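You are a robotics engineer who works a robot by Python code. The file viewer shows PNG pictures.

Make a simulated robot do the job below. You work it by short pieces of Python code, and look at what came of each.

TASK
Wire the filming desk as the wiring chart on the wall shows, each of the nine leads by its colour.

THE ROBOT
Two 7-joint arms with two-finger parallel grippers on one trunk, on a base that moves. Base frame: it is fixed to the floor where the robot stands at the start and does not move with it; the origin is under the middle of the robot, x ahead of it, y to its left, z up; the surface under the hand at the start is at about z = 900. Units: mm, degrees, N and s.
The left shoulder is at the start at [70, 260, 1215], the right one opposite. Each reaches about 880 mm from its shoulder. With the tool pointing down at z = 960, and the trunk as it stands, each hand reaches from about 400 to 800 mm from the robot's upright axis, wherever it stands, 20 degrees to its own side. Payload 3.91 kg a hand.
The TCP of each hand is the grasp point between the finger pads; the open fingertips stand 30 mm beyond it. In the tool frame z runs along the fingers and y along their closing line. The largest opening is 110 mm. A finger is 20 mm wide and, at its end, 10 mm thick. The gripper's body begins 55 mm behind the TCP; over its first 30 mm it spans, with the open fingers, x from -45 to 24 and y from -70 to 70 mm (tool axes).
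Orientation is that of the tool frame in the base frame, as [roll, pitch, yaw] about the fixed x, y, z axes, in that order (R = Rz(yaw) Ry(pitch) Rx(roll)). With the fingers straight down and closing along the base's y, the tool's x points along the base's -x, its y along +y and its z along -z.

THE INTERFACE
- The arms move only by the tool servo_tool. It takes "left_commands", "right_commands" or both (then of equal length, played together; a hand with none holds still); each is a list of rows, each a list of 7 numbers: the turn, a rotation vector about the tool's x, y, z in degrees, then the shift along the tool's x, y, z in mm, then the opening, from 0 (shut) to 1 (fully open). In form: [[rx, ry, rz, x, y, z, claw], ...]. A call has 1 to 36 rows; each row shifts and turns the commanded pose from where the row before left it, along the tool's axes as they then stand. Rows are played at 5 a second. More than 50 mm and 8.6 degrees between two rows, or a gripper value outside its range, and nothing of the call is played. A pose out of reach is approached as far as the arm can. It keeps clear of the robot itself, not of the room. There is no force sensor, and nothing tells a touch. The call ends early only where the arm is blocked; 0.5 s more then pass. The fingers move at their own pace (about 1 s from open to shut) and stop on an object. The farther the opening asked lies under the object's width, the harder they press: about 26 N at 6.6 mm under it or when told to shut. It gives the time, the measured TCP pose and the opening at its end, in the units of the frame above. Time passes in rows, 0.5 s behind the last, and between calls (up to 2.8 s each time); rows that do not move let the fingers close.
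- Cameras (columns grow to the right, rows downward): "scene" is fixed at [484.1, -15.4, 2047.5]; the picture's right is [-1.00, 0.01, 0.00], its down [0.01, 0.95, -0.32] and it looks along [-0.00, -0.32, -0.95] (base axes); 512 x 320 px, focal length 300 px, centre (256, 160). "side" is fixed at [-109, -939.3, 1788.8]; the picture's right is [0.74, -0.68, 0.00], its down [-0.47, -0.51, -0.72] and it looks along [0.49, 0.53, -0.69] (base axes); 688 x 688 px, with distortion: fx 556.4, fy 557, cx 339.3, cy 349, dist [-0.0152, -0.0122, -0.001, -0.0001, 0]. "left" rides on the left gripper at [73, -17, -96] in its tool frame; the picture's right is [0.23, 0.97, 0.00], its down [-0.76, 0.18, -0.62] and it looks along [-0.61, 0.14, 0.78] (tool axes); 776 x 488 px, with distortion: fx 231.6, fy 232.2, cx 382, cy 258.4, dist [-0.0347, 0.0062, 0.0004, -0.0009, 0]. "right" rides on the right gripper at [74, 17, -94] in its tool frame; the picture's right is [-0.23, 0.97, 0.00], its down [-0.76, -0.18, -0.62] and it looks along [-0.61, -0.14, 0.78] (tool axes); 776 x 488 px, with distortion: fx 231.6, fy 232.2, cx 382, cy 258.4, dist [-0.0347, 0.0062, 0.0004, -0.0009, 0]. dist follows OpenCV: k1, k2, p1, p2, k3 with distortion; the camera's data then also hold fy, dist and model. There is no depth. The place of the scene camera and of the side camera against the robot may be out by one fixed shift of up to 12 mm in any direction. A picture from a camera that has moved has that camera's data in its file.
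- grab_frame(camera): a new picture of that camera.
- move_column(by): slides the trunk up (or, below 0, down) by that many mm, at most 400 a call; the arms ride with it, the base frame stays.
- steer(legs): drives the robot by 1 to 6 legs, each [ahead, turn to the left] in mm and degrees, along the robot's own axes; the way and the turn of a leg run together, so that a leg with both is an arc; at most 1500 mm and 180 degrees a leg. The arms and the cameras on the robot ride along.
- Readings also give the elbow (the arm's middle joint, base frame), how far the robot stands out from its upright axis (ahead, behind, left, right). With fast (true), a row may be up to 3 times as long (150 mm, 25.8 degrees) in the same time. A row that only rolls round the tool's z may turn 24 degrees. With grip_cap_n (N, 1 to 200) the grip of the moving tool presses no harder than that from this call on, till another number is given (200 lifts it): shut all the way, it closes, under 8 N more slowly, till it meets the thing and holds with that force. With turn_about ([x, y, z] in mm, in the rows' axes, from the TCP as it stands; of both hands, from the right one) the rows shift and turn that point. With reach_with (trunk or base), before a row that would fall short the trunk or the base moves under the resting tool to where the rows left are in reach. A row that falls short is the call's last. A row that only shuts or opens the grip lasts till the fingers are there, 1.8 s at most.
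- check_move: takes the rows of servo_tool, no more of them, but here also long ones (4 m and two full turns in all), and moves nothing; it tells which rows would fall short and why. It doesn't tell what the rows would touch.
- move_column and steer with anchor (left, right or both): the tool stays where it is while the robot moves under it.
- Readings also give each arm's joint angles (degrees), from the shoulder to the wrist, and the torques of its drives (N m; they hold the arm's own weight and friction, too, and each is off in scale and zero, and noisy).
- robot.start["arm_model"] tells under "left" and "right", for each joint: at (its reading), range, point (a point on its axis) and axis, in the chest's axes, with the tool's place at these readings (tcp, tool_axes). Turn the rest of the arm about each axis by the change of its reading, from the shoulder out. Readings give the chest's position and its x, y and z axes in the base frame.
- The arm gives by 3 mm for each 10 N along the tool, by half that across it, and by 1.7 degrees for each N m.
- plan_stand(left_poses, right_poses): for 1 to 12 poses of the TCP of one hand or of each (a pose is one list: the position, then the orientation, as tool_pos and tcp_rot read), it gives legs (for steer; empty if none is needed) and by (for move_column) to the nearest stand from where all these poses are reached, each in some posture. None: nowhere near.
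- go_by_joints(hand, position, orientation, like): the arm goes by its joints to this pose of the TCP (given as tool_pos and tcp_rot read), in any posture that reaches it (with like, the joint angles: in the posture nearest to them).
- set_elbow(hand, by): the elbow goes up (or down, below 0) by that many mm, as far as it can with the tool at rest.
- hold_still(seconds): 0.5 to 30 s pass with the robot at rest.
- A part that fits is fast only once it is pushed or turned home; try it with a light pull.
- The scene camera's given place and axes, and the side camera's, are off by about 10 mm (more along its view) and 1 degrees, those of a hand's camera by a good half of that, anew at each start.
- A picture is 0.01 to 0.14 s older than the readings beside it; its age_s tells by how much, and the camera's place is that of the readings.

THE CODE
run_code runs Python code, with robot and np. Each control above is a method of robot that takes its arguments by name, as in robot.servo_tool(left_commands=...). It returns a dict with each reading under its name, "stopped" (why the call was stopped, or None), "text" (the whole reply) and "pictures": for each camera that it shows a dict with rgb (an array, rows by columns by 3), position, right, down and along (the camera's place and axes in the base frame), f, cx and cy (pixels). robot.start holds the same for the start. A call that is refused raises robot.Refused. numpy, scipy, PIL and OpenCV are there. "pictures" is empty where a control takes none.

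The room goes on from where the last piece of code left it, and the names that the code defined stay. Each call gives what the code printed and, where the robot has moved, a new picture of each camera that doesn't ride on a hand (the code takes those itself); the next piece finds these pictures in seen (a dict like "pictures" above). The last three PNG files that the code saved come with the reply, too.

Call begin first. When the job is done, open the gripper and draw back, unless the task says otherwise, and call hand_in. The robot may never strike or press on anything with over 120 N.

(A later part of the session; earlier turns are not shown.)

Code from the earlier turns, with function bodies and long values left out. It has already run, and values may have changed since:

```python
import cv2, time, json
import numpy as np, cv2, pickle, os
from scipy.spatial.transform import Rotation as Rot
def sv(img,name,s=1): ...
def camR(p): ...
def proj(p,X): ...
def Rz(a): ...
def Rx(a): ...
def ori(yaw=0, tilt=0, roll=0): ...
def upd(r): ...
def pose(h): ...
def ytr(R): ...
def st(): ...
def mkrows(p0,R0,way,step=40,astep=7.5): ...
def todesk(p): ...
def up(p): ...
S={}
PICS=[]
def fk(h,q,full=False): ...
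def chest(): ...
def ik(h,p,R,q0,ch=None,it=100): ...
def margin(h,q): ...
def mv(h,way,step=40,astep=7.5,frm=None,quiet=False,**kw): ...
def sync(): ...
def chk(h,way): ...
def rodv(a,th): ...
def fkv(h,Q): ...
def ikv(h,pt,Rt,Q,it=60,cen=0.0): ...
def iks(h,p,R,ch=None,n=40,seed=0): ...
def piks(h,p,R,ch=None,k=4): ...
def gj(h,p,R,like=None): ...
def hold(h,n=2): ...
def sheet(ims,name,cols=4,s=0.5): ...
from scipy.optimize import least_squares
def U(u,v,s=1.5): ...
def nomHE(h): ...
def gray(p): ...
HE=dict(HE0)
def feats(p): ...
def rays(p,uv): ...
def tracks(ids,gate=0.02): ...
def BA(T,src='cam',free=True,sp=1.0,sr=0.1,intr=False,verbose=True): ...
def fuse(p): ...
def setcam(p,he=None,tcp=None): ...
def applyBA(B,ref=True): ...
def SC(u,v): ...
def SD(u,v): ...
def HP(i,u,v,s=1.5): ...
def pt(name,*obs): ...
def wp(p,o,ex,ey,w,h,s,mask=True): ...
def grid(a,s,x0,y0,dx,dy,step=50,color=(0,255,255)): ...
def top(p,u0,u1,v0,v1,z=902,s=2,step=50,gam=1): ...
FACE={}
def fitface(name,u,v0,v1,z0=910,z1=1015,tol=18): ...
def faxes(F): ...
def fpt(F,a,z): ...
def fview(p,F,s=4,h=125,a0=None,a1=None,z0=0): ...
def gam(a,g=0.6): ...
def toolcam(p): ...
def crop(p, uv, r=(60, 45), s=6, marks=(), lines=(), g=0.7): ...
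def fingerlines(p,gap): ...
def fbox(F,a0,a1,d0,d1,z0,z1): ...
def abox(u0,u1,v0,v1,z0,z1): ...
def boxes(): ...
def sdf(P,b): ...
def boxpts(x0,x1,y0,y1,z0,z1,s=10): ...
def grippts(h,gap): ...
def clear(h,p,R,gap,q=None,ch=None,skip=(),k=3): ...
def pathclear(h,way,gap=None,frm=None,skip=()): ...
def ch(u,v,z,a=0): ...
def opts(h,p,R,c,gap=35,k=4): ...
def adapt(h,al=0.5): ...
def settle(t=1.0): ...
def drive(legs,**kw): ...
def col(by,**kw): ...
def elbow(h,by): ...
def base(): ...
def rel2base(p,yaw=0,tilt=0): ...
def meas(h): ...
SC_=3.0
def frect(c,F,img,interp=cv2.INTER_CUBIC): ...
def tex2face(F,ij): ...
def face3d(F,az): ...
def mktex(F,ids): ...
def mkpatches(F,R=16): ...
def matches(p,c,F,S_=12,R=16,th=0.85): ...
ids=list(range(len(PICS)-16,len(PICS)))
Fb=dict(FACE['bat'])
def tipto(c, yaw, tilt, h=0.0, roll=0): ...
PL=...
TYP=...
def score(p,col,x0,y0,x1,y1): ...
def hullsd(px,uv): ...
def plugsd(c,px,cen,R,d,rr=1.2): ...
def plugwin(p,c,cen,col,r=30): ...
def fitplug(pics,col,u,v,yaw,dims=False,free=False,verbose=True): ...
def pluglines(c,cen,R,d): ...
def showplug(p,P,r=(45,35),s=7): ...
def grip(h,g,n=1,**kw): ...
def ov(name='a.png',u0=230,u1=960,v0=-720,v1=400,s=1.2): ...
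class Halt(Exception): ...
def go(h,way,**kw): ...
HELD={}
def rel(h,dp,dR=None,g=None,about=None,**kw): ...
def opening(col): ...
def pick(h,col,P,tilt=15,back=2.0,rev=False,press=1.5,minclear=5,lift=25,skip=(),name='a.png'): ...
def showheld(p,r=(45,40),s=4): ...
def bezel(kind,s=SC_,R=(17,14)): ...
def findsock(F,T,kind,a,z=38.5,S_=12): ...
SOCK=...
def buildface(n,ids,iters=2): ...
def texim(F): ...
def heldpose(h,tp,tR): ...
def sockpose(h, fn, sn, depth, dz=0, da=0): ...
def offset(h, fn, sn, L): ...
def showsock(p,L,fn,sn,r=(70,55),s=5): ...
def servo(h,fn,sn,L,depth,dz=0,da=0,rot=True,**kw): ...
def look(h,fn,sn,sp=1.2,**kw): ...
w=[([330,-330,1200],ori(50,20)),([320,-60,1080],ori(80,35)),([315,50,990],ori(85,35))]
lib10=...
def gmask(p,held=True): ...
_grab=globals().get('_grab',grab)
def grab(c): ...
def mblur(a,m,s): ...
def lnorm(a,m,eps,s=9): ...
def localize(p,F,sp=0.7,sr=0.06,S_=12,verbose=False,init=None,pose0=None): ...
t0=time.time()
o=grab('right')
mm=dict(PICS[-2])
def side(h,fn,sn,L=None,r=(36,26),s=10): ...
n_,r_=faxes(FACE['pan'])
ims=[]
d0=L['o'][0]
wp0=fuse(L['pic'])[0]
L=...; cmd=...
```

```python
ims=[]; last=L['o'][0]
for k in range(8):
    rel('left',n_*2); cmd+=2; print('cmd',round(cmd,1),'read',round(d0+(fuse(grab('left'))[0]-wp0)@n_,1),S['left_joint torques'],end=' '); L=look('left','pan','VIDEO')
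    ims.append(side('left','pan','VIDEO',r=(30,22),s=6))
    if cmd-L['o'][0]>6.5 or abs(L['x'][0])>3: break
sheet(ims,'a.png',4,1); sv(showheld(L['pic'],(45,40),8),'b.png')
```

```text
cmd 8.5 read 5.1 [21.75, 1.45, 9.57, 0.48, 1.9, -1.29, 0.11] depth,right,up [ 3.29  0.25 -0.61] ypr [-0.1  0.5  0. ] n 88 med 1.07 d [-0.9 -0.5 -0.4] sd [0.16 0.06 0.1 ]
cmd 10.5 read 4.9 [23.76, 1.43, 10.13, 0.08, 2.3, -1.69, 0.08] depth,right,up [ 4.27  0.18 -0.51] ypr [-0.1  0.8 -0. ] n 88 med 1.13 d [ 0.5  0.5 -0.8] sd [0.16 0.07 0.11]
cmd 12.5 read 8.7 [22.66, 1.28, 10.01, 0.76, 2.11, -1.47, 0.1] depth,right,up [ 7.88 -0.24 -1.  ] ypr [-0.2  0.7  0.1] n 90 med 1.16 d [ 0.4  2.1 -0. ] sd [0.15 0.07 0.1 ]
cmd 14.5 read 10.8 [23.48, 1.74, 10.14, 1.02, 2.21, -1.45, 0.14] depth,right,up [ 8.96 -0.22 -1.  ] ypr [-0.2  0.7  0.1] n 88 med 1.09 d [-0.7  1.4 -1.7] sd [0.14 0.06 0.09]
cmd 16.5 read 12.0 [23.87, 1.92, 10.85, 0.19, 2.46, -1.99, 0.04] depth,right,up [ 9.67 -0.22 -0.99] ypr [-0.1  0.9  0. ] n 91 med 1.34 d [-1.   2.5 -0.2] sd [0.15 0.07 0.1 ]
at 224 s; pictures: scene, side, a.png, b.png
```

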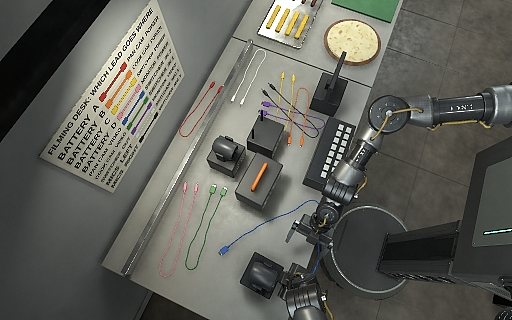

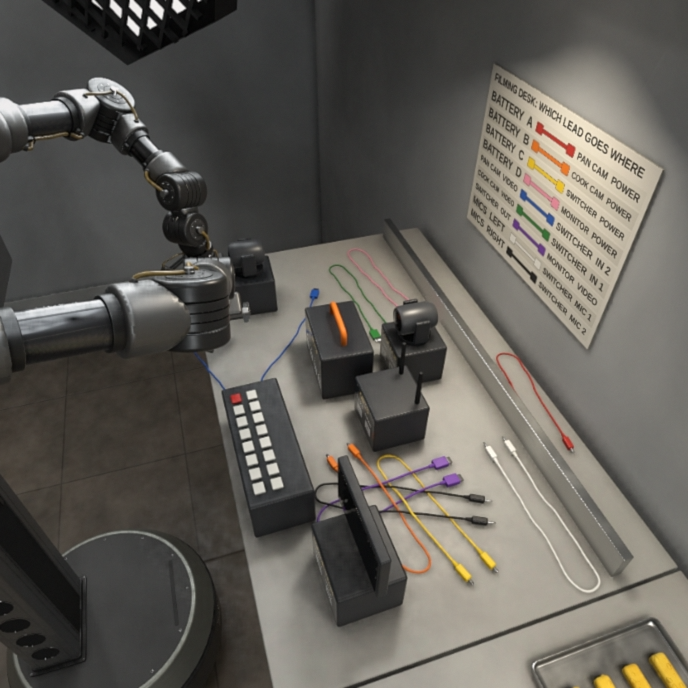

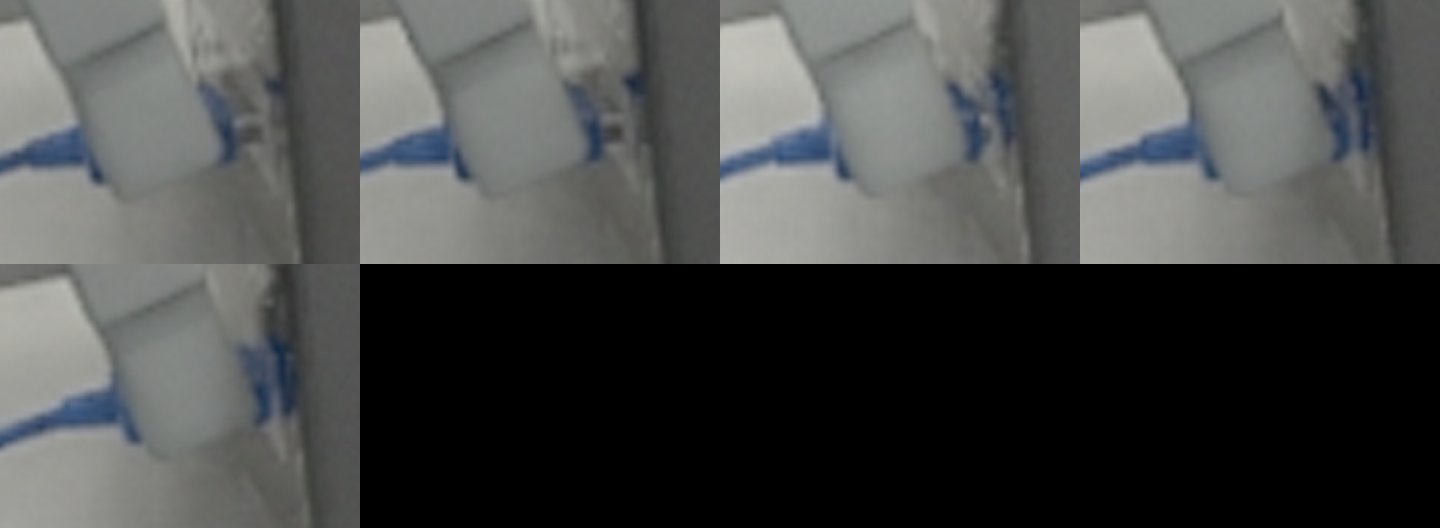

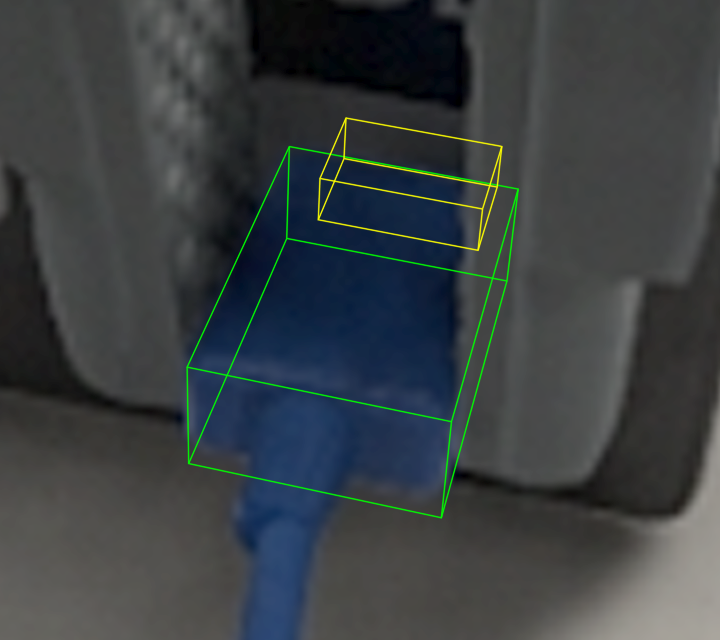

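```python
ims=[]
def lg(h,fn,sn):
    print(S[h+'_joint torques'][3:],end=' '); return look(h,fn,sn,2.5)
for stp in (2,-4,-4,-2):
    rel('left',n_*stp,step=2); cmd+=stp; print('cmd',round(cmd,1),end=' '); L=lg('left','pan','VIDEO'); ims.append(side('left','pan','VIDEO',r=(30,22),s=6))
sheet(ims,'a.png',4,1)
```

```text
cmd 18.5 [-0.68, 2.4, -2.17, -0.05] depth,right,up [10.56 -0.37 -1.06] ypr [-0.1  0.9 -0.1] n 87 med 1.87 d [-2.1  3.5 -0.7] sd [0.18 0.1  0.14]
cmd 14.5 [0.5, 1.04, -1.35, -0.03] depth,right,up [10.66 -0.35 -1.06] ypr [-0.2  0.3 -0.1] n 86 med 2.09 d [-1.9  3.9 -1.2] sd [0.19 0.11 0.14]
cmd 10.5 [2.37, -0.04, -0.75, 0.15] depth,right,up [10.87 -0.47 -1.2 ] ypr [-0.2  0.1 -0.1] n 86 med 2.17 d [-1.3  3.3 -1.3] sd [0.19 0.1  0.14]
cmd 8.5 [3.26, -0.74, -0.27, 0.13] depth,right,up [10.78 -0.52 -1.24] ypr [-0.2 -0.1 -0.1] n 86 med 1.92 d [-1.7  3.3 -0.9] sd [0.18 0.09 0.13]
at 226 s; pictures: scene, side, a.png
```

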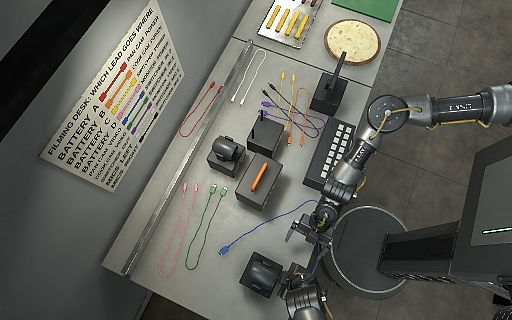

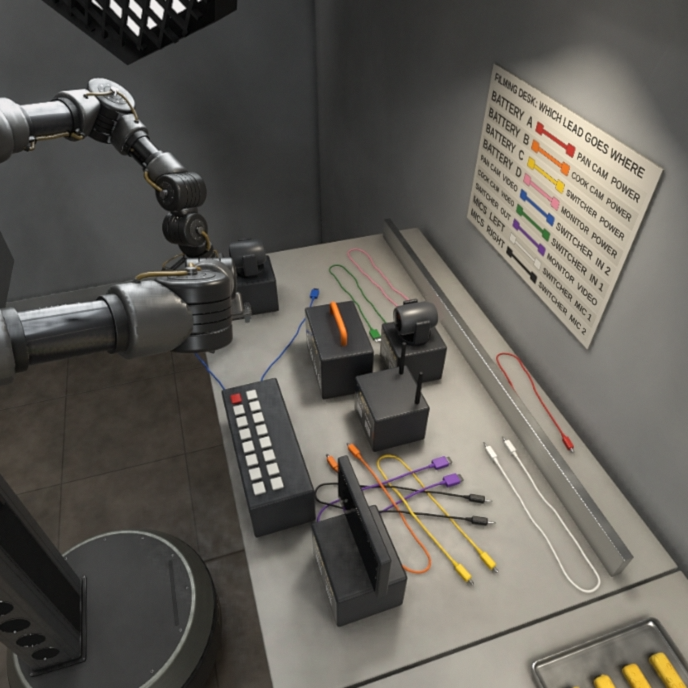

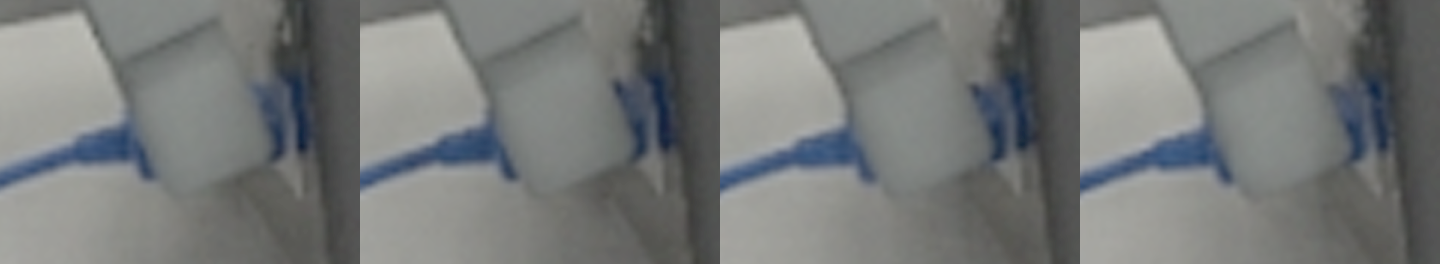

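```python
lib10=lib10.replace("def localize(p,F,sp=0.7,sr=0.06,S_=12,verbose=False,init=None,pose0=None):","def localize(p,F,sp=0.7,sr=0.06,S_=12,verbose=False,init=None,pose0=None,sy=0.3):")
lib10=lib10.replace("he=HE[p['cam']]; x=np.zeros(6)","he=HE[p['cam']]; x=np.zeros(7); piv=F['c']+faxes(F)[1]*np.clip((tp-F['c'])@faxes(F)[1],F['rng'][0],F['rng'][1])\n    tcp=lambda x:(piv+Rz(-x[6])@(tp-piv)+x[:3],Rz(-x[6])@Rot.from_rotvec(np.radians(x[3:6])).as_matrix()@tR)")
lib10=lib10.replace("f=lambda x:setcam(p,he,(tp+x[:3],Rot.from_rotvec(np.radians(x[3:])).as_matrix()@tR))","f=lambda x:setcam(p,he,tcp(x))")
lib10=lib10.replace("x[:3]/sp,x[3:]/sr]","x[:3]/np.array([sp,sp,min(sp,1.0)]),x[3:6]/sr,x[6]/sy]")
lib10=lib10.replace("sd=np.sqrt(np.diag(np.linalg.inv(r.jac.T@r.jac)))[:3]","sd=np.sqrt(np.diag(np.linalg.inv(r.jac.T@r.jac)))[[0,1,2,6]]")
lib10=lib10.replace("return dict(p=tp+x[:3],R=Rot.from_rotvec(np.radians(x[3:])).as_matrix()@tR,","return dict(p=tcp(x)[0],R=tcp(x)[1],piv=piv,")
open('lib10.py','w').write(lib10); exec(lib10)
def moveface(F,L,k=1.0):
    # the face's place in the room, from a localisation
    x=L['x']; F['c']=L['piv']+Rz(k*x[6])@(F['c']-k*np.array([x[0],x[1],0])-L['piv']); F['yaw']+=k*x[6]; print('face',np.round(F['c'],1),round(F['yaw'],2))
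def look(h,fn,sn,sp=1.2,**kw):
    a=grab(h); L=localize(a,FACE[fn],sp,**kw); o,an=offset(h,fn,sn,L)
    print('depth,right,up',np.round(o,2),'ypr',np.round(an,1),'n',L['n'],'med',np.round(L['rms'],2),'d',np.round(L['x'][[0,1,2,6]],1),'sd',np.round(L['sd'],2)); L['o']=o; L['pic']=a
    return L
for p in [q for q in PICS[-44:] if q['cam']=='left'][::2]:
    L=localize(p,FACE['pan'],2.5,sy=3); print(p['id'],np.round(offset('left','pan','VIDEO',L)[0],2),np.round(L['x'][[0,1,2,6]],2),L['n'],round(L['rms'],2),np.round(L['sd'],2))
rel('left',n_*3); grip('left',0.3); HELD['left']=None
rel('left',-n_*12+np.array([0,0,35]),step=10); grip('left',1.0)
a=grab('left'); L=localize(a,FACE['pan'],2.5,sy=3,verbose=True); moveface(FACE['pan'],L)
sheet([crop(a,proj(setcam(a),face3d(FACE['pan'],FACE['pan']['sock']['VIDEO'])),(36,30),10,g=0.5),side('left','pan','VIDEO',r=(36,30))],'a.png',2,1)
```

```text
90 [-7.86  0.04  1.1 ] [-1.19  0.88 -0.05 -0.09] 69 1.27 [0.31 0.07 0.15 0.17]
93 [-3.53  0.1   0.19] [ 0.69 -0.01  0.07  0.04] 70 1.11 [0.29 0.07 0.15 0.17]
97 [-2.9   0.59 -0.47] [ 0.31  0.51 -0.72 -0.02] 80 1.01 [0.28 0.07 0.15 0.16]
100 [-0.44  0.24 -0.51] [-0.38  0.71 -0.05 -0.12] 79 1.01 [0.27 0.07 0.14 0.16]
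103 [ 0.88  0.19 -0.66] [ 0.25  0.44 -0.33 -0.13] 82 0.89 [0.27 0.07 0.14 0.16]
106 [ 1.81  0.31 -0.69] [-0.64  0.39 -0.59 -0.16] 84 1.0 [0.26 0.07 0.13 0.16]
109 [ 3.23  0.26 -0.67] [-0.05  0.42 -0.38 -0.07] 87 1.06 [0.26 0.07 0.13 0.16]
112 [ 3.52  0.19 -0.71] [-0.64 -0.52 -0.46 -0.18] 87 1.08 [0.26 0.07 0.13 0.16]
115 [ 4.59  0.09 -0.66] [ 0.88  0.52 -0.94 -0.24] 88 1.12 [0.25 0.08 0.14 0.15]
118 [ 7.42 -0.1  -0.81] [-0.06  2.08  0.15  0.41] 92 1.07 [0.23 0.07 0.12 0.15]
121 [ 8.44 -0.05 -0.8 ] [-1.23  1.31 -1.46  0.43] 86 1.04 [0.23 0.07 0.12 0.15]
124 [ 8.75  0.07 -0.68] [-1.9   2.44  0.14  0.79] 91 1.13 [0.23 0.06 0.12 0.15]
128 [ 8.69  0.13 -0.66] [-3.88  3.95 -0.85  1.74] 88 0.99 [0.23 0.06 0.11 0.16]
132 [ 8.82  0.06 -0.68] [-3.69  3.26 -0.39  1.56] 88 1.03 [0.24 0.06 0.11 0.16]
loc n 244 med 0.79 d [-3.69  3.89 -0.32] [0.03 0.02 0.   1.71] sd [0.16 0.05 0.1  0.12]
face [364.  206.3 900. ] -2.94
at 230 s; pictures: scene, side, a.png
```

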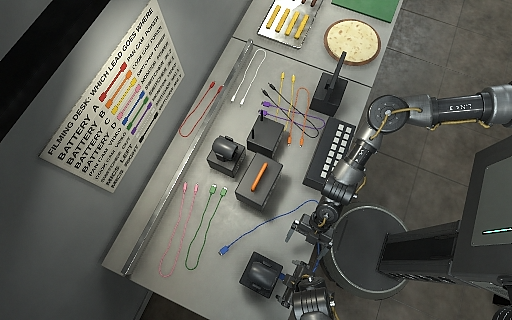

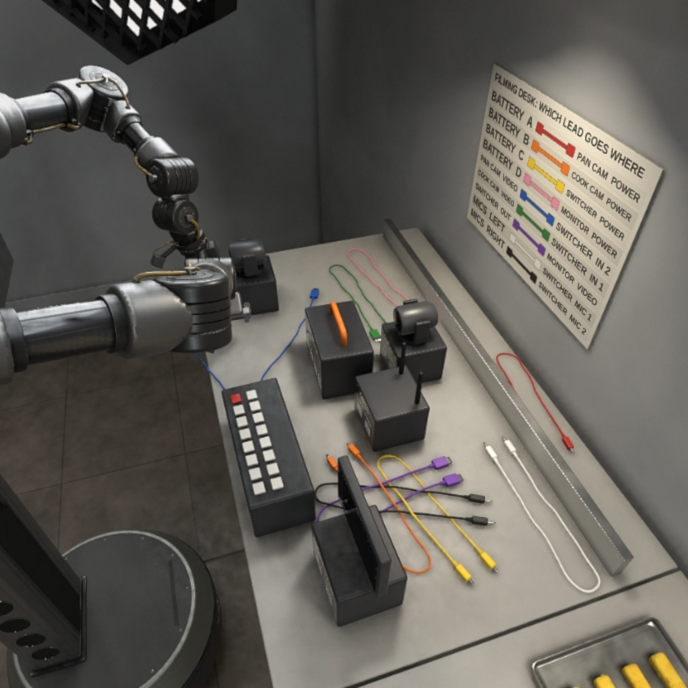

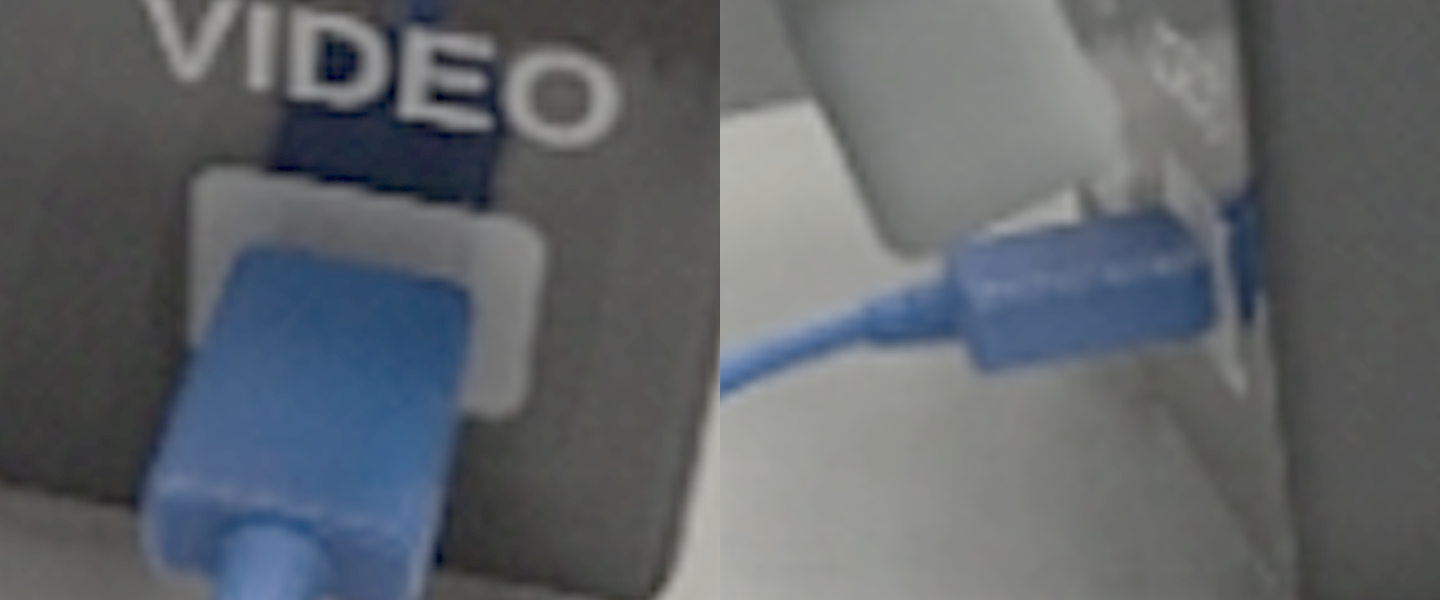

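```python
lib11=r'''
SEED=np.array([80,35,-110,85,-60,-5,100.])
def eo(h,poses,stands):
    # elbow-out joint margins: stands (u,v,heading,z) x poses
    pt=[];Rt=[];Q=[]
    for s in stands:
        cR=Rz(s[2]); cp=np.array([s[0],s[1],s[3]])
        for p,R,yaw in poses:
            pt.append(cR.T@(np.array(p,float)-cp)); Rt.append(cR.T@R); q=SEED.copy(); q[6]=np.clip(140+(yaw-s[2])*(1 if h=='left' else -1),-165,165); Q.append(q)
    Q0=np.array(Q); Q,mg,pts=ikv(h,np.array(pt),np.array(Rt),Q0,50,0.15)
    mg=np.where((Q[:,2]<-55)&(np.abs(Q[:,6]-Q0[:,6])<100),mg,-1)
    return mg.reshape(len(stands),-1),Q.reshape(len(stands),-1,7)
def P3(p,yaw,tilt=15): return (np.array(p,float),ori(yaw,tilt),yaw)
def stands(h,poses,us,vs,hs,zs,k=6):
    St=[(u,v,a,z) for u in us for v in vs for a in hs for z in zs]; mg,Q=eo(h,poses,St)
    for i in np.argsort(-mg.min(1))[:k]: print(St[i],np.round(mg[i]),np.round(Q[i][mg[i].argmin()]).astype(int))
def ridecheck(legs):
    b=base(); z=S['chest position'][2]; best=(999,)
    A={h:(fk(h,S[h+'_joint angles']),S[h+'_joint angles']) for h in('left','right')}
    for d,a in legs:
        n=int(max(1,abs(d)/30,abs(a)/4))
        for i in range(n):
            b=b+np.array([d/n*np.cos(np.radians(b[2]+a/n/2)),d/n*np.sin(np.radians(b[2]+a/n/2)),a/n]); c=ch(b[0],b[1],z,b[2])
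            for h,((p,R),q) in A.items():
                w=c[0]+c[1]@p; k=clear(h,w,c[1]@R,S[h+'_finger_gap'],q,c,k=1)[0]+(h,)
                if w[2]<990 and w[0]>180: k=(0,'desk','hand',h)
                if k<best: best=k
    return best,np.round(b)
def ride(legs,minclear=20):
    legs=[l for l in legs if abs(l[0])>3 or abs(l[1])>0.7]
    if not legs: return
    k,b=ridecheck(legs)
    if k[0]<minclear: print(k,b); raise Halt('base move not made')
    drive(legs)
def legsto(u,v,a):
    b=base(); d=np.array([u,v])-b[:2]; L=np.linalg.norm(d); t=np.degrees(np.arctan2(d[1],d[0]))
    if L<12: return [[0,a-b[2]]]
    if abs(t)>90: t-=180*np.sign(t); L=-L
    return [[0,t-b[2]],[L,0],[0,a-t]]
def park(h,z=1230,x=520,y=330):
    s=1 if h=='left' else -1; p,R=rel2base([x,s*y,z],-s*20,5); return p,R
'''
open('lib11.py','w').write(lib11); exec(lib11)
B2=tipto((570.4,174.6),62,15)[0]
print('pick'); stands('right',[P3(B2,62),P3(B2+[0,0,100],62)],[-150,-100,-50,0,50],[-170,-110,-50],[15,25,35,45],[1326,1376,1426])
print('in2'); stands('right',[P3([258,-280,965],0),P3([225,-280,990],0)],[-350,-300,-250,-200],[-170,-110,-50],[0,15],[1326,1376,1426],12)
```

```text
pick
(-150, -50, 45, 1426) [38. 31.] [  83   35 -107   65  -53    0  105]
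(-100, -50, 45, 1426) [37. 30.] [  83   37 -107   78  -54   -7  113]
(-100, -110, 45, 1426) [37. 29.] [  83   27 -107   65  -55   -3  112]
(-100, -50, 35, 1426) [36. 29.] [  83   20 -107   63  -55   -2  107]
(-50, -50, 45, 1426) [36. 28.] [  83   37 -107   89  -56  -13  122]
(-50, -50, 35, 1426) [35. 28.] [  83   22 -107   76  -56   -8  117]
in2
(-350, -50, 0, 1426) [27. 24.] [  76   30 -104   87  -60  -23  144]
(-350, -50, 0, 1376) [24. 21.] [  84   30 -107   93  -63  -20  151]
(-350, -110, 0, 1426) [24. 21.] [  76   22 -102   85  -63  -25  150]
(-350, -50, 15, 1426) [28. 21.] [  73   52 -103  103  -59  -29  151]
(-300, -50, 0, 1426) [25. 20.] [  75   33 -105   99  -62  -29  152]
(-350, -170, 0, 1426) [22. 18.] [  74   14 -100   80  -66  -26  153]
(-350, -50, 0, 1326) [21. 16.] [  92   31 -110   98  -65  -15  156]
(-350, -110, 0, 1376) [21. 15.] [  83   22 -106   91  -66  -20  157]
(-350, -50, 15, 1376) [22. 14.] [  83   53 -107  109  -64  -25  158]
(-300, -50, 15, 1426) [22. 13.] [  72   54 -104  113  -61  -35  159]
(-300, -110, 0, 1426) [22. 13.] [  75   24 -103   96  -66  -30  159]
(-350, -110, 15, 1426) [22. 13.] [  73   43 -101  101  -64  -31  159]
at 230 s; pictures: none, as the robot has not moved
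```

```python
go('right',[([315,-20,1060],ori(80,30)),([330,-300,1180],ori(40,15)),park('right')])
go('left',[([300,170,1130],ori(-10,10)),park('left')])
b=base(); Lb=(-50-b[1])/np.sin(np.radians(30))
ride([[0,-30-b[2]],[-Lb,0],[0,30]])
b=base(); ride([[-150-b[0],0],[0,45-b[2]]]); st()
```

```text
right at [ 381.1 -502.5 1234.8] err [0.5 1.6 4.8] [-0.2  0.2 -0. ] gap 109.8
left at [ 386.9  155.  1229.5] err [ 0.4 -0.9 -0.5] [ 0.1 -0.  -0.1] gap 110.1
base [-341.  -54.] 0.5 None
base [-149.  -54.] 44.4 None
left [  -7.7  547.6 1230.2] ytr [24.2  5.   0.1] gap 110.1 q [115.8, 44.1, -117.0, 107.5, -72.7, 11.4, 131.5] elb [-263.  543. 1539.]
right [ 450.2   75.8 1234. ] ytr [64.3  4.8  0.1] gap 109.8 q [117.3, 44.2, -118.6, 108.1, -71.9, 12.4, 131.9] elb [ 441. -181. 1543.]
base [-149.  -54.] 44.4 chest z 1425.4 t 248.7 None
at 249 s; pictures: scene, side
```

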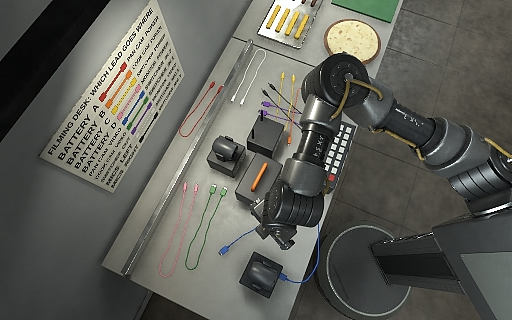

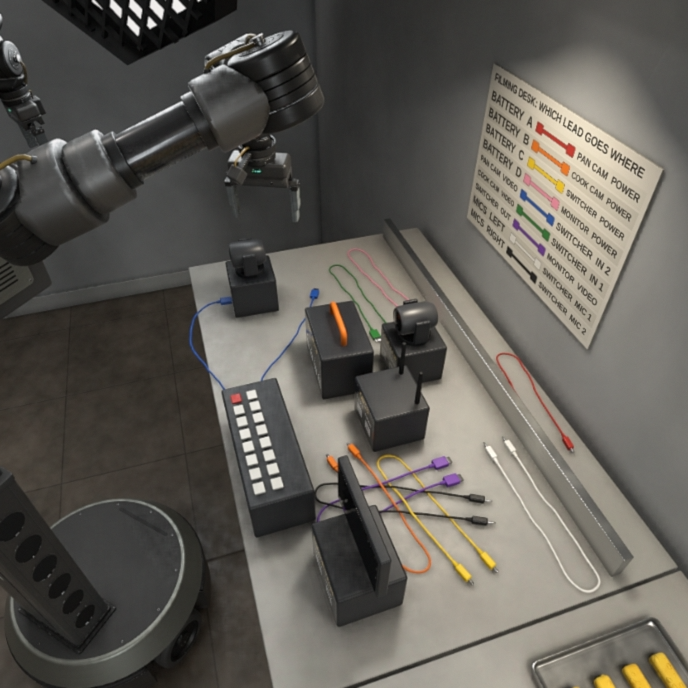

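```python
def findplug(p,col,u,v,yaw,R=14,dy=12):
    # coarse search on the plane, then the fine fit
    c=setcam(p); d=PL[TYP[col]]; px,s=plugwin(p,c,np.array([u,v,905.]),col,R+26); best=(-1e9,)
    S_=np.zeros((488,776),np.float32); S_[px[:,1].astype(int),px[:,0].astype(int)]=s-0.45
    for y in np.arange(yaw-dy,yaw+dy+1,6):
        cen=np.array([u,v,900+d['H']/2]); b,t=plugsd(c,px,cen,Rz(y),d); k=px[(b<0)].astype(int)
        uv0=proj(c,cen)
        for du in np.arange(-R,R+1,2):
            for dv in np.arange(-R,R+1,2):
                q=k+np.round(proj(c,cen+[du,dv,0])-uv0).astype(int); sc=S_[np.clip(q[:,1],0,487),np.clip(q[:,0],0,775)].sum()
                if sc>best[0]: best=(sc,u+du,v+dv,y)
    return fitplug([p],col,*best[1:])
def hover(h,col,u,v,yaw,tilt=15,hh=35,via=(),zs=1110,rev=False,**kw):
    p,R=tipto((u,v),yaw+(180 if rev else 0),tilt,hh)
    go(h,list(via)+[([p[0],p[1],zs],R,opening(col)),(p,R)],**kw)
    a=grab(h); return findplug(a,col,u,v,yaw)
P=hover('right','blue',570.4,174.6,62)
b,c=pick('right','blue',P)
HELD['right']['c']=HELD['right']['c']+ori(0,15).T@[0,0,0.6]
sheet([showheld(b,(40,35),8),showheld(c,(40,35),8)],'b.png',2,1)
```

```text
right at [567.9 167.4 964.5] err [ 0.7 -1.2 -2.1] [-0.1 -0.2 -0.2] gap 30.1
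blue plug [569.91 175.44  62.66] rms 0.18 n 800
blue plug [569.92 175.45  62.67] rms 0.18 n 799
blue plug [571.26 175.82  62.74] rms 0.19 n 823
gap 19.3 TCP z 931.3 expected 931.6 pitch 15.04
at 255 s; pictures: scene, side, a.png, b.png
```

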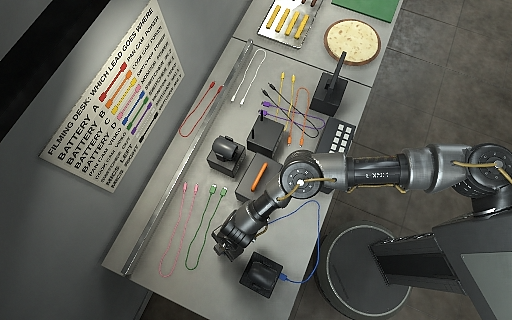

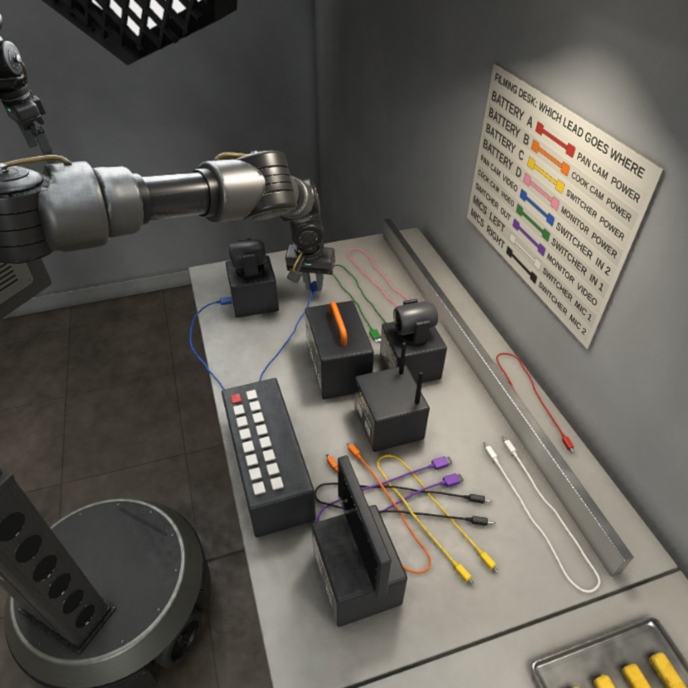

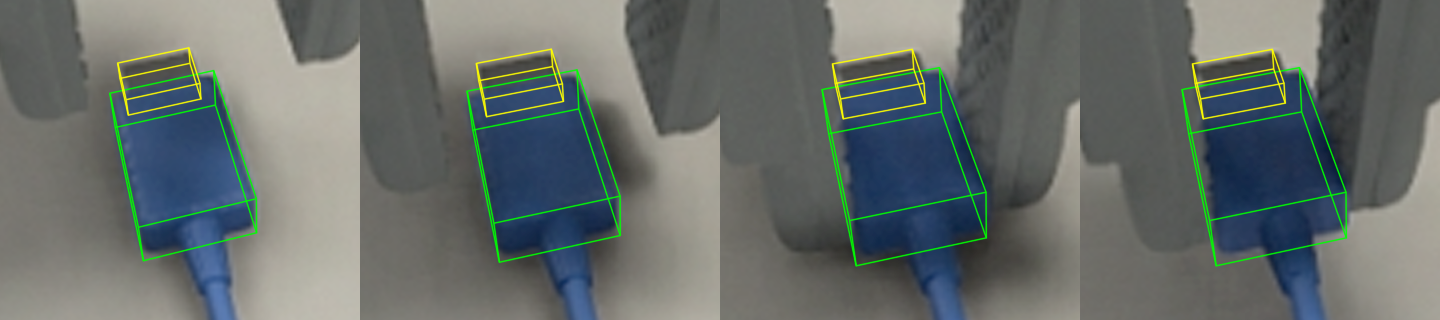

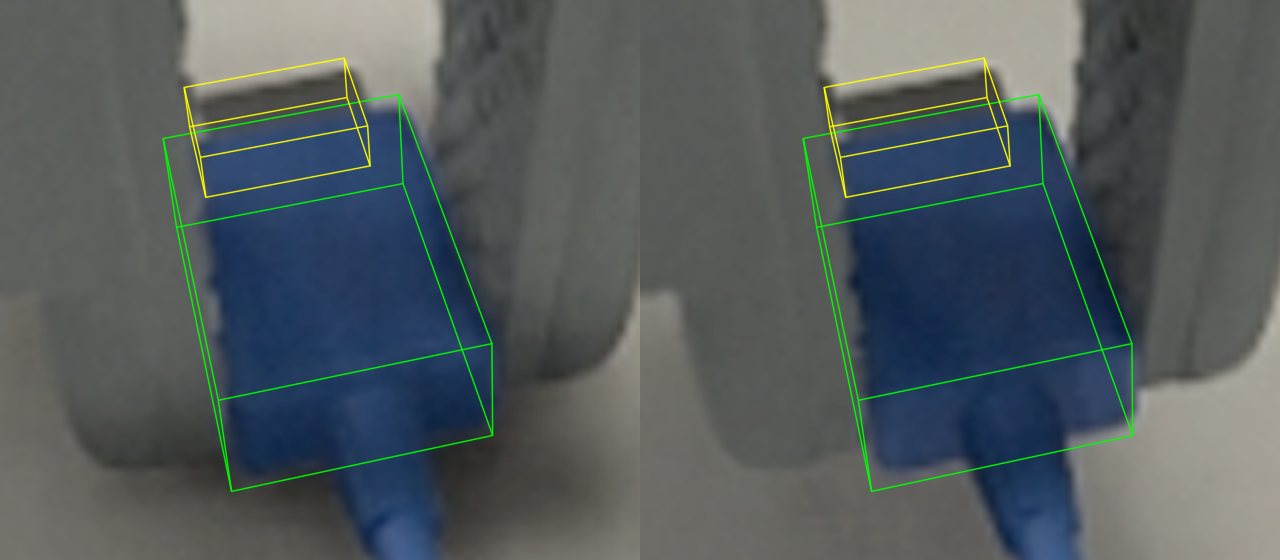

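```python
def refineheld(p,verbose=True):
    h=p['cam']; H=HELD[h]; c=toolcam(p); d=H['d']; q=dict(p); q.pop('held',None); x=np.zeros(2)
    cen=lambda x:H['c']+H['R']@[x[0],x[1],0]
    for blur,band in((1.2,4),(0.6,2.5)):
        px,s=plugwin(q,c,cen(x),H['col']); b,t=plugsd(c,px,cen(x),H['R'],d,1.6); k=np.abs(np.minimum(b,t))<band; px,s=px[k],s[k]
        r=least_squares(lambda x:1/(1+np.exp(np.minimum(*plugsd(c,px,cen(x),H['R'],d,1.6))/(blur*.6)))-s,x,loss='soft_l1',f_scale=.3); x=r.x
    rms=np.sqrt(np.mean(r.fun**2))
    if verbose: print('in grip: along,left',np.round(x,2),'rms',round(rms,2),len(s))
    return cen(x)
_H=HELD['left']; HELD['left']=PICS[90]['held']; refineheld(PICS[87]); refineheld(PICS[88]); refineheld(PICS[89]); HELD['left']=None
refineheld(b); HELD['right']['c']=refineheld(c)
go('right',[([560,150,1040],ori(60,15)),([480,70,1055],ori(55,15)),([390,20,1040],ori(45,15))],step=25)
drive([[0,-22]],anchor='right')
go('right',[([330,-90,1030],ori(25,15))],step=25)
drive([[0,-base()[2]]],anchor='right'); st()
```

```text
in grip: along,left [0.25 0.44] rms 0.29 379
in grip: along,left [0.58 0.42] rms 0.29 369
in grip: along,left [0.78 0.26] rms 0.3 368
in grip: along,left [-0.46 -0.49] rms 0.25 443
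in grip: along,left [-0.12 -0.45] rms 0.24 437
NOT MOVED, clearance [(18, 'panhead', 'body'), (10, 'panhead', 'body'), (46, 'panhead', 'body')]
Traceback (most recent call last):
  File "code62", line 13, in <module>
    go('right',[([560,150,1040],ori(60,15)),([480,70,1055],ori(55,15)),([390,20,1040],ori(45,15))],step=25)
    ~~^^^^^^^^^^^^^^^^^^^^^^^^^^^^^^^^^^^^^^^^^^^^^^^^^^^^^^^^^^^^^^^^^^^^^^^^^^^^^^^^^^^^^^^^^^^^^^^^^^^^^
  File "code49", line 5, in go
    if not _go(h,way,**kw): raise Halt('move not made or stopped')
                            ^^^^^^^^^^^^^^^^^^^^^^^^^^^^^^^^^^^^^^
Halt: move not made or stopped
at 255 s; pictures: none, as the robot has not moved
```

```python
HELD['right']['c'][1]=0
go('right',[([565,150,1060],ori(60,15)),([490,55,1075],ori(55,15)),([390,10,1045],ori(45,15))],step=25)
drive([[0,-22]],anchor='right')
go('right',[([330,-90,1030],ori(25,15))],step=25)
drive([[0,-base()[2]]],anchor='right'); st()
```

```text
right at [ 390.1   11.6 1047.4] err [0.1 1.6 2.4] [0.1 0.1 0.1] gap 19.3
base [-149.  -51.] 22.6 None
right at [ 332.7  -88.  1028.5] err [ 2.7  2.  -1.5] [0.  0.  0.2] gap 19.3
base [-153.  -52.] 0.1 None
left [ 369.  277. 1230.] ytr [-20.3   4.8   0.2] gap 110.1 q [115.4, 44.2, -115.7, 107.4, -73.9, 11.6, 131.1] elb [ 184.  452. 1536.]
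right [ 331.   -86.  1028.3] ytr [25.2 14.9  0. ] gap 19.3 q [71.9, 10.6, -91.6, 99.0, -80.0, -31.6, 150.0] elb [ 276. -349. 1303.]
base [-153.  -52.] 0.1 chest z 1421.4 t 271.6 None
at 272 s; pictures: scene, side
```

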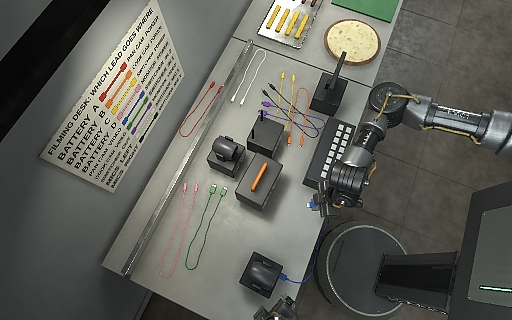

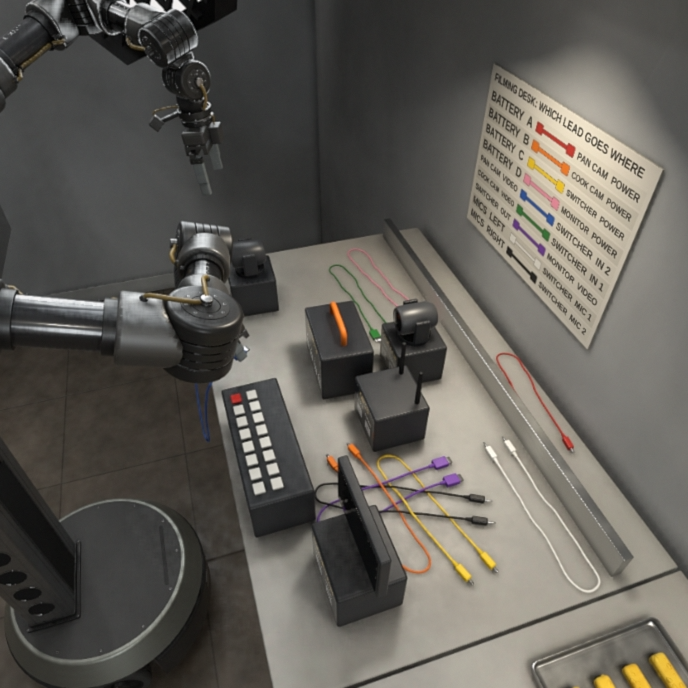

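```python
def force(h,tau0,n):
    cp,cR=chest(); P_,RR,pts,axs=fk(h,S[h+'_joint angles'],True); tip=P_+RR@[0,0,26]
    j=(np.cross(axs,tip-pts)@(cR.T@n))/1000; w=1/np.array([.6,.5,.3,.35,.06,.06,.05]); d=np.array(S[h+'_joint torques'])-tau0
    return float((j*w)@(d*w)/((j*w)@(j*w)))
def align(h,fn,sn,depth=-3.0,dz=0,da=0,n=5,name='a.png'):
    F=FACE[fn]; L=look(h,fn,sn,2.0,sy=1.0,S_=18)
    if L['n']<15: sv(showsock(L['pic'],L,fn,sn,(90,65),4),name); raise Halt('face not found')
    moveface(F,L,0.7)
    for k in range(n):
        servo(h,fn,sn,L,depth,dz,da,step=4,rot=(k<2)); L=look(h,fn,sn,1.2,sy=0.4)
        if L['n']<15: break
        if abs(L['o'][1]-da)<0.3 and abs(L['o'][2]-dz)<0.3 and abs(L['o'][0]-depth)<1.2: break
    sheet([showsock(L['pic'],L,fn,sn,(75,55),4),showheld(L['pic'],(40,36),6)],name,2,1)
    return L
def push(h,fn,sn,L,home=None,maxlag=9.,maxmove=3.,fmax=22,name='a.png',tau0=None):
    F=FACE[fn]; n,r=faxes(F); H=HELD[h]; home=H['d']['pin']-0.6 if home is None else home
    tau0=np.array(S[h+'_joint torques']) if tau0 is None else tau0; d0=cmd=L['o'][0]; ims=[]; why='steps'; last=d0; x0=L['x'].copy()
    for k in range(18):
        stp=2.0 if L['o'][0]<home-1.5 else 1.3
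        cor=np.zeros(3) if L['o'][0]>0.5 else -0.6*(r*L['o'][1]+np.array([0,0,L['o'][2]]))
        rel(h,n*stp+cor); cmd+=stp; f=force(h,tau0,n); print('cmd %.1f F %.1f'%(cmd,f),end=' '); L=look(h,fn,sn,2.5,sy=1.5)
        if L['n']<12: why='lost'; break
        if L['o'][0]>=home and f>4 and L['o'][0]-last<0.8: why='home'; break
        if cmd-L['o'][0]>maxlag+maxmove or f>fmax: why='force'; break
        if -(L['x'][:3]-x0[:3])@n>maxmove+0.8 and L['o'][0]-last<0.5: why='device slides'; break
        last=L['o'][0]
    print('END',why); L['lag']=f*0.45; L['tau0']=tau0; L['why']=why
    sheet([showsock(L['pic'],L,fn,sn,(75,55),4),showheld(L['pic'],(40,36),6)],name,2,1)
    return L
drive([[-160,0]])
p,R=sockpose('right','sw','IN2',-12)
go('right',[([190,-230,1010],ori(8,15)),(p+[-15,0,15],R),(p,R)],step=25)
L=align('right','sw','IN2')
```

```text
base [-314.  -51.] 0.0 None
right at [ 246.2 -282.4  964.1] err [ 0.8 -1.6 -0.4] [ 0.2 -0.3 -0.1] gap 19.3
depth,right,up [-10.73   0.7   -0.51] ypr [ 0.1 -0.3  0.2] n 344 med 0.74 d [-0.5  0.9  0.2 -0.1] sd [0.05 0.07 0.06 0.07]
face [ 289.3 -293.1  900. ] 0.29
depth,right,up [-3.57  0.95  1.06] ypr [-0.   0.2  0. ] n 406 med 0.78 d [-0.1  0.  -0.6  0. ] sd [0.05 0.06 0.06 0.07]
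depth,right,up [-3.33  0.05 -0.24] ypr [-0.   0.1 -0.4] n 395 med 0.8 d [-0.8 -1.2 -0.4  0.1] sd [0.05 0.06 0.06 0.07]
at 280 s; pictures: scene, side, a.png
```

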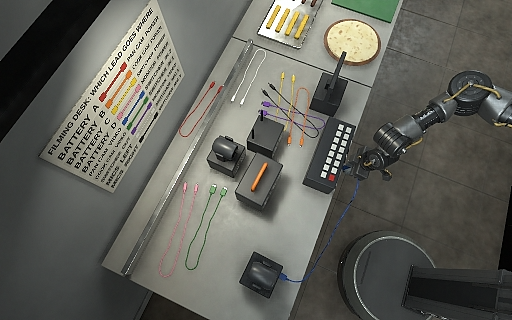

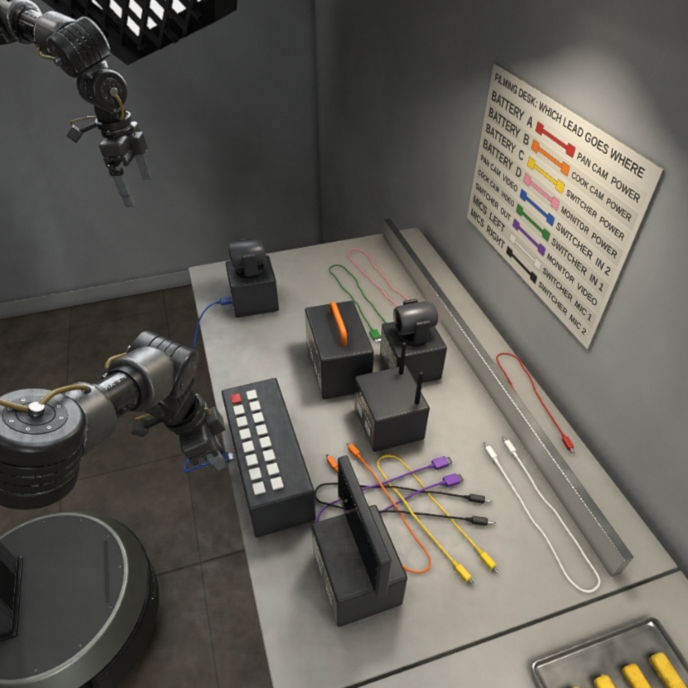

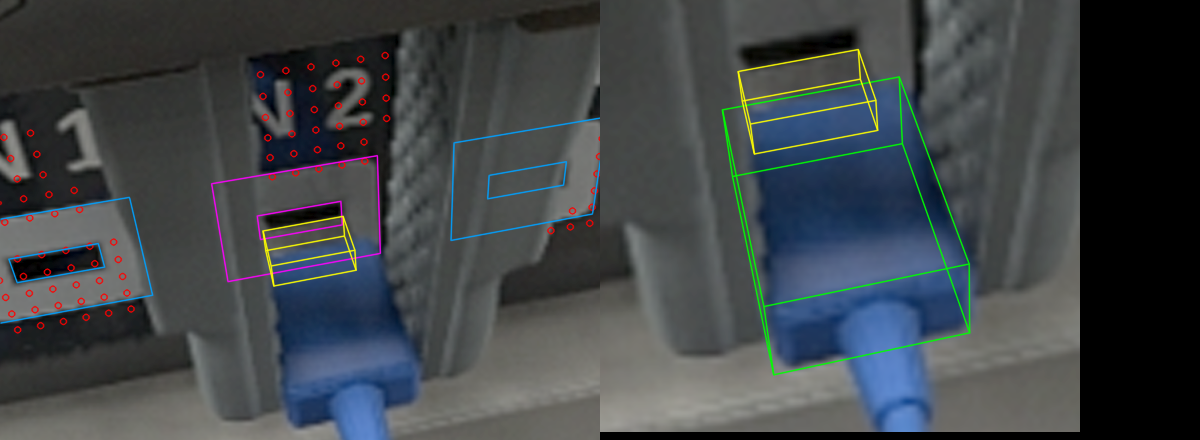

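```python
L=push('right','sw','IN2',L)
```

```text
cmd -1.3 F 1.1 depth,right,up [-0.73  0.18 -0.47] ypr [-0.   0.2 -0.4] n 398 med 0.75 d [ 0.1 -1.  -0.2  0.1] sd [0.05 0.06 0.06 0.07]
cmd 0.7 F 4.2 depth,right,up [ 0.65  0.22 -0.51] ypr [-0.   0.3 -0.4] n 400 med 0.78 d [-1.  -0.5  0.4  0. ] sd [0.05 0.06 0.06 0.07]
cmd 2.7 F 5.2 depth,right,up [ 1.63 -0.1  -0.5 ] ypr [ 0.   0.3 -0.2] n 407 med 0.82 d [0.  0.4 0.6 0.1] sd [0.05 0.06 0.06 0.07]
cmd 4.7 F 6.6 depth,right,up [ 1.87 -0.15 -0.53] ypr [ 0.1  0.4 -0.2] n 411 med 0.82 d [0.1 0.4 0.5 0. ] sd [0.05 0.06 0.06 0.07]
cmd 6.7 F 8.0 depth,right,up [ 3.42 -0.35 -0.53] ypr [ 0.1  0.5 -0.2] n 421 med 0.83 d [ 0.7 -1.3 -0.  -0.1] sd [0.05 0.06 0.06 0.07]
cmd 8.7 F 10.0 depth,right,up [ 4.14 -0.37 -0.54] ypr [ 0.1  0.7 -0.3] n 423 med 0.87 d [ 0.2 -0.3  0.3  0. ] sd [0.05 0.06 0.05 0.07]
cmd 10.7 F 8.9 depth,right,up [ 7.61 -0.35 -0.38] ypr [ 0.1  0.6 -0.3] n 427 med 0.76 d [-0.8 -1.1 -0.2  0. ] sd [0.05 0.05 0.05 0.07]
cmd 12.0 F 8.9 depth,right,up [ 8.03 -0.34 -0.36] ypr [ 0.1  0.6 -0.2] n 425 med 0.79 d [-0.4  1.   0.9  0.1] sd [0.05 0.05 0.05 0.07]
cmd 13.3 F 11.2 depth,right,up [ 8.42 -0.35 -0.39] ypr [ 0.1  0.7 -0.3] n 431 med 0.78 d [-0.4  0.2 -0.3  0. ] sd [0.05 0.05 0.05 0.07]
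END home
at 285 s; pictures: scene, side, a.png
```

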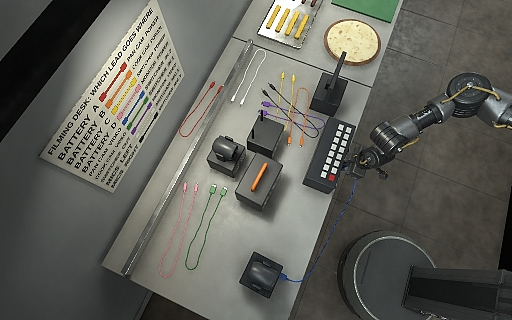

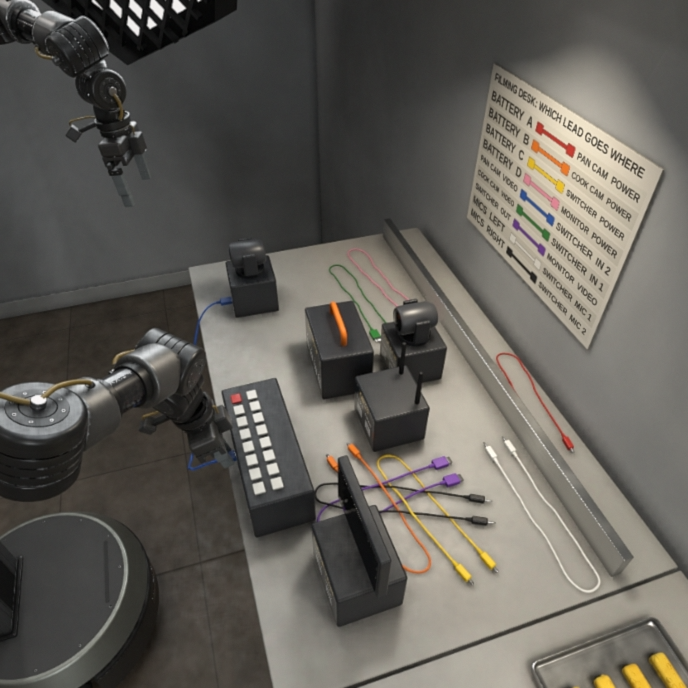

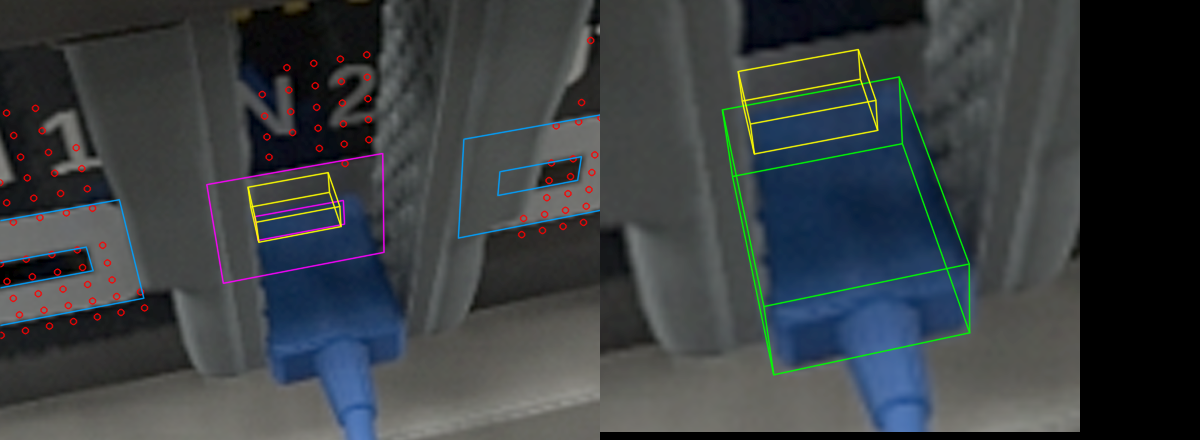

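```python
def seat(h,fn,sn,L,fmax=15.5,n_max=5):
    n,r=faxes(FACE[fn]); tau0=L['tau0']; x0=L['x'].copy(); last=L['o'][0]
    for k in range(n_max):
        rel(h,n*1.3); f=force(h,tau0,n); print('F %.1f'%f,end=' '); L=look(h,fn,sn,2.5,sy=1.5); L['tau0']=tau0
        if f>fmax or (-(L['x'][:3]-x0[:3])@n>2 and L['o'][0]-last<0.25): break
        last=L['o'][0]
    return L
def letgo(h,fn,sn,L,pull=-3.5,name='b.png',upz=32,wide=0.6):
    F=FACE[fn]; n,r=faxes(F); tau0=L['tau0']; d0=L['o'][0]; f=force(h,tau0,n)
    for k in range(8):
        rel(h,-n*np.clip((f-pull)*0.35,1,3)); f=force(h,tau0,n)
        if f<=pull+0.5: break
    print('pull F %.1f'%f,end=' '); L2=look(h,fn,sn,2.5,sy=1.5)
    if L2['o'][0]<d0-1: raise Halt('the plug came out')
    rel(h,n*1.3); col=HELD[h]['col']; grip(h,(PL[TYP[col]]['W']+8)/110); HELD[h]=None
    rel(h,-n*3+np.array([0,0,upz]),step=10); grip(h,wide)
    return inspect(h,fn,sn,name)
def inspect(h,fn,sn,name='b.png',upd_=True):
    F=FACE[fn]; a=grab(h); L=localize(a,F,2.5,sy=2,verbose=True)
    if upd_ and L['n']>30: moveface(F,L)
    kind=[k for s,k,_ in SOCK[fn] if s==sn][0]; d=PL[kind]; c=setcam(a,HE[h],(L['p'],L['R'])) if not upd_ else localize(a,F,1.0)['cam']
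    cen=face3d(F,F['sock'][sn])-faxes(F)[0]*d['L']/2; uv=proj(c,cen)
    sheet([crop(a,uv,(42,34),7,g=0.5),crop(a,uv,(42,34),7,g=0.5,lines=[l for l in pluglines(c,cen,Rz(F['yaw']),d) if l[2]==(0,255,0)])],name,2,1)
L=seat('right','sw','IN2',L); letgo('right','sw','IN2',L)
```

```text
F 13.1 depth,right,up [ 8.39 -0.34 -0.37] ypr [ 0.   0.9 -0.2] n 430 med 0.74 d [-0.2  0.2  0.2  0. ] sd [0.05 0.05 0.05 0.07]
F 15.3 depth,right,up [ 8.42 -0.34 -0.38] ypr [ 0.   1.  -0.3] n 431 med 0.75 d [ 0.1 -0.2  0.   0.1] sd [0.05 0.05 0.05 0.07]
F 15.0 depth,right,up [ 8.54 -0.43 -0.4 ] ypr [ 0.3  1.2 -0.3] n 435 med 0.79 d [-1.3 -0.8  0.3 -0.3] sd [0.05 0.05 0.05 0.07]
F 13.8 depth,right,up [ 8.55 -0.48 -0.42] ypr [ 0.7  1.1 -0.1] n 430 med 0.82 d [-3.3 -1.6 -0.4 -0.7] sd [0.05 0.05 0.05 0.07]
pull F -4.9 depth,right,up [ 8.33 -0.47 -0.28] ypr [ 0.5 -0.4 -0.1] n 427 med 0.79 d [-3.8 -1.6  0.5 -0.6] sd [0.05 0.05 0.05 0.07]
loc n 514 med 0.82 d [-3.06 -0.97 -0.26] [-0.03  0.02  0.   -0.57] sd [0.06 0.05 0.06 0.07]
face [ 292.2 -292.2  900. ] -0.28
at 293 s; pictures: scene, side, b.png
```

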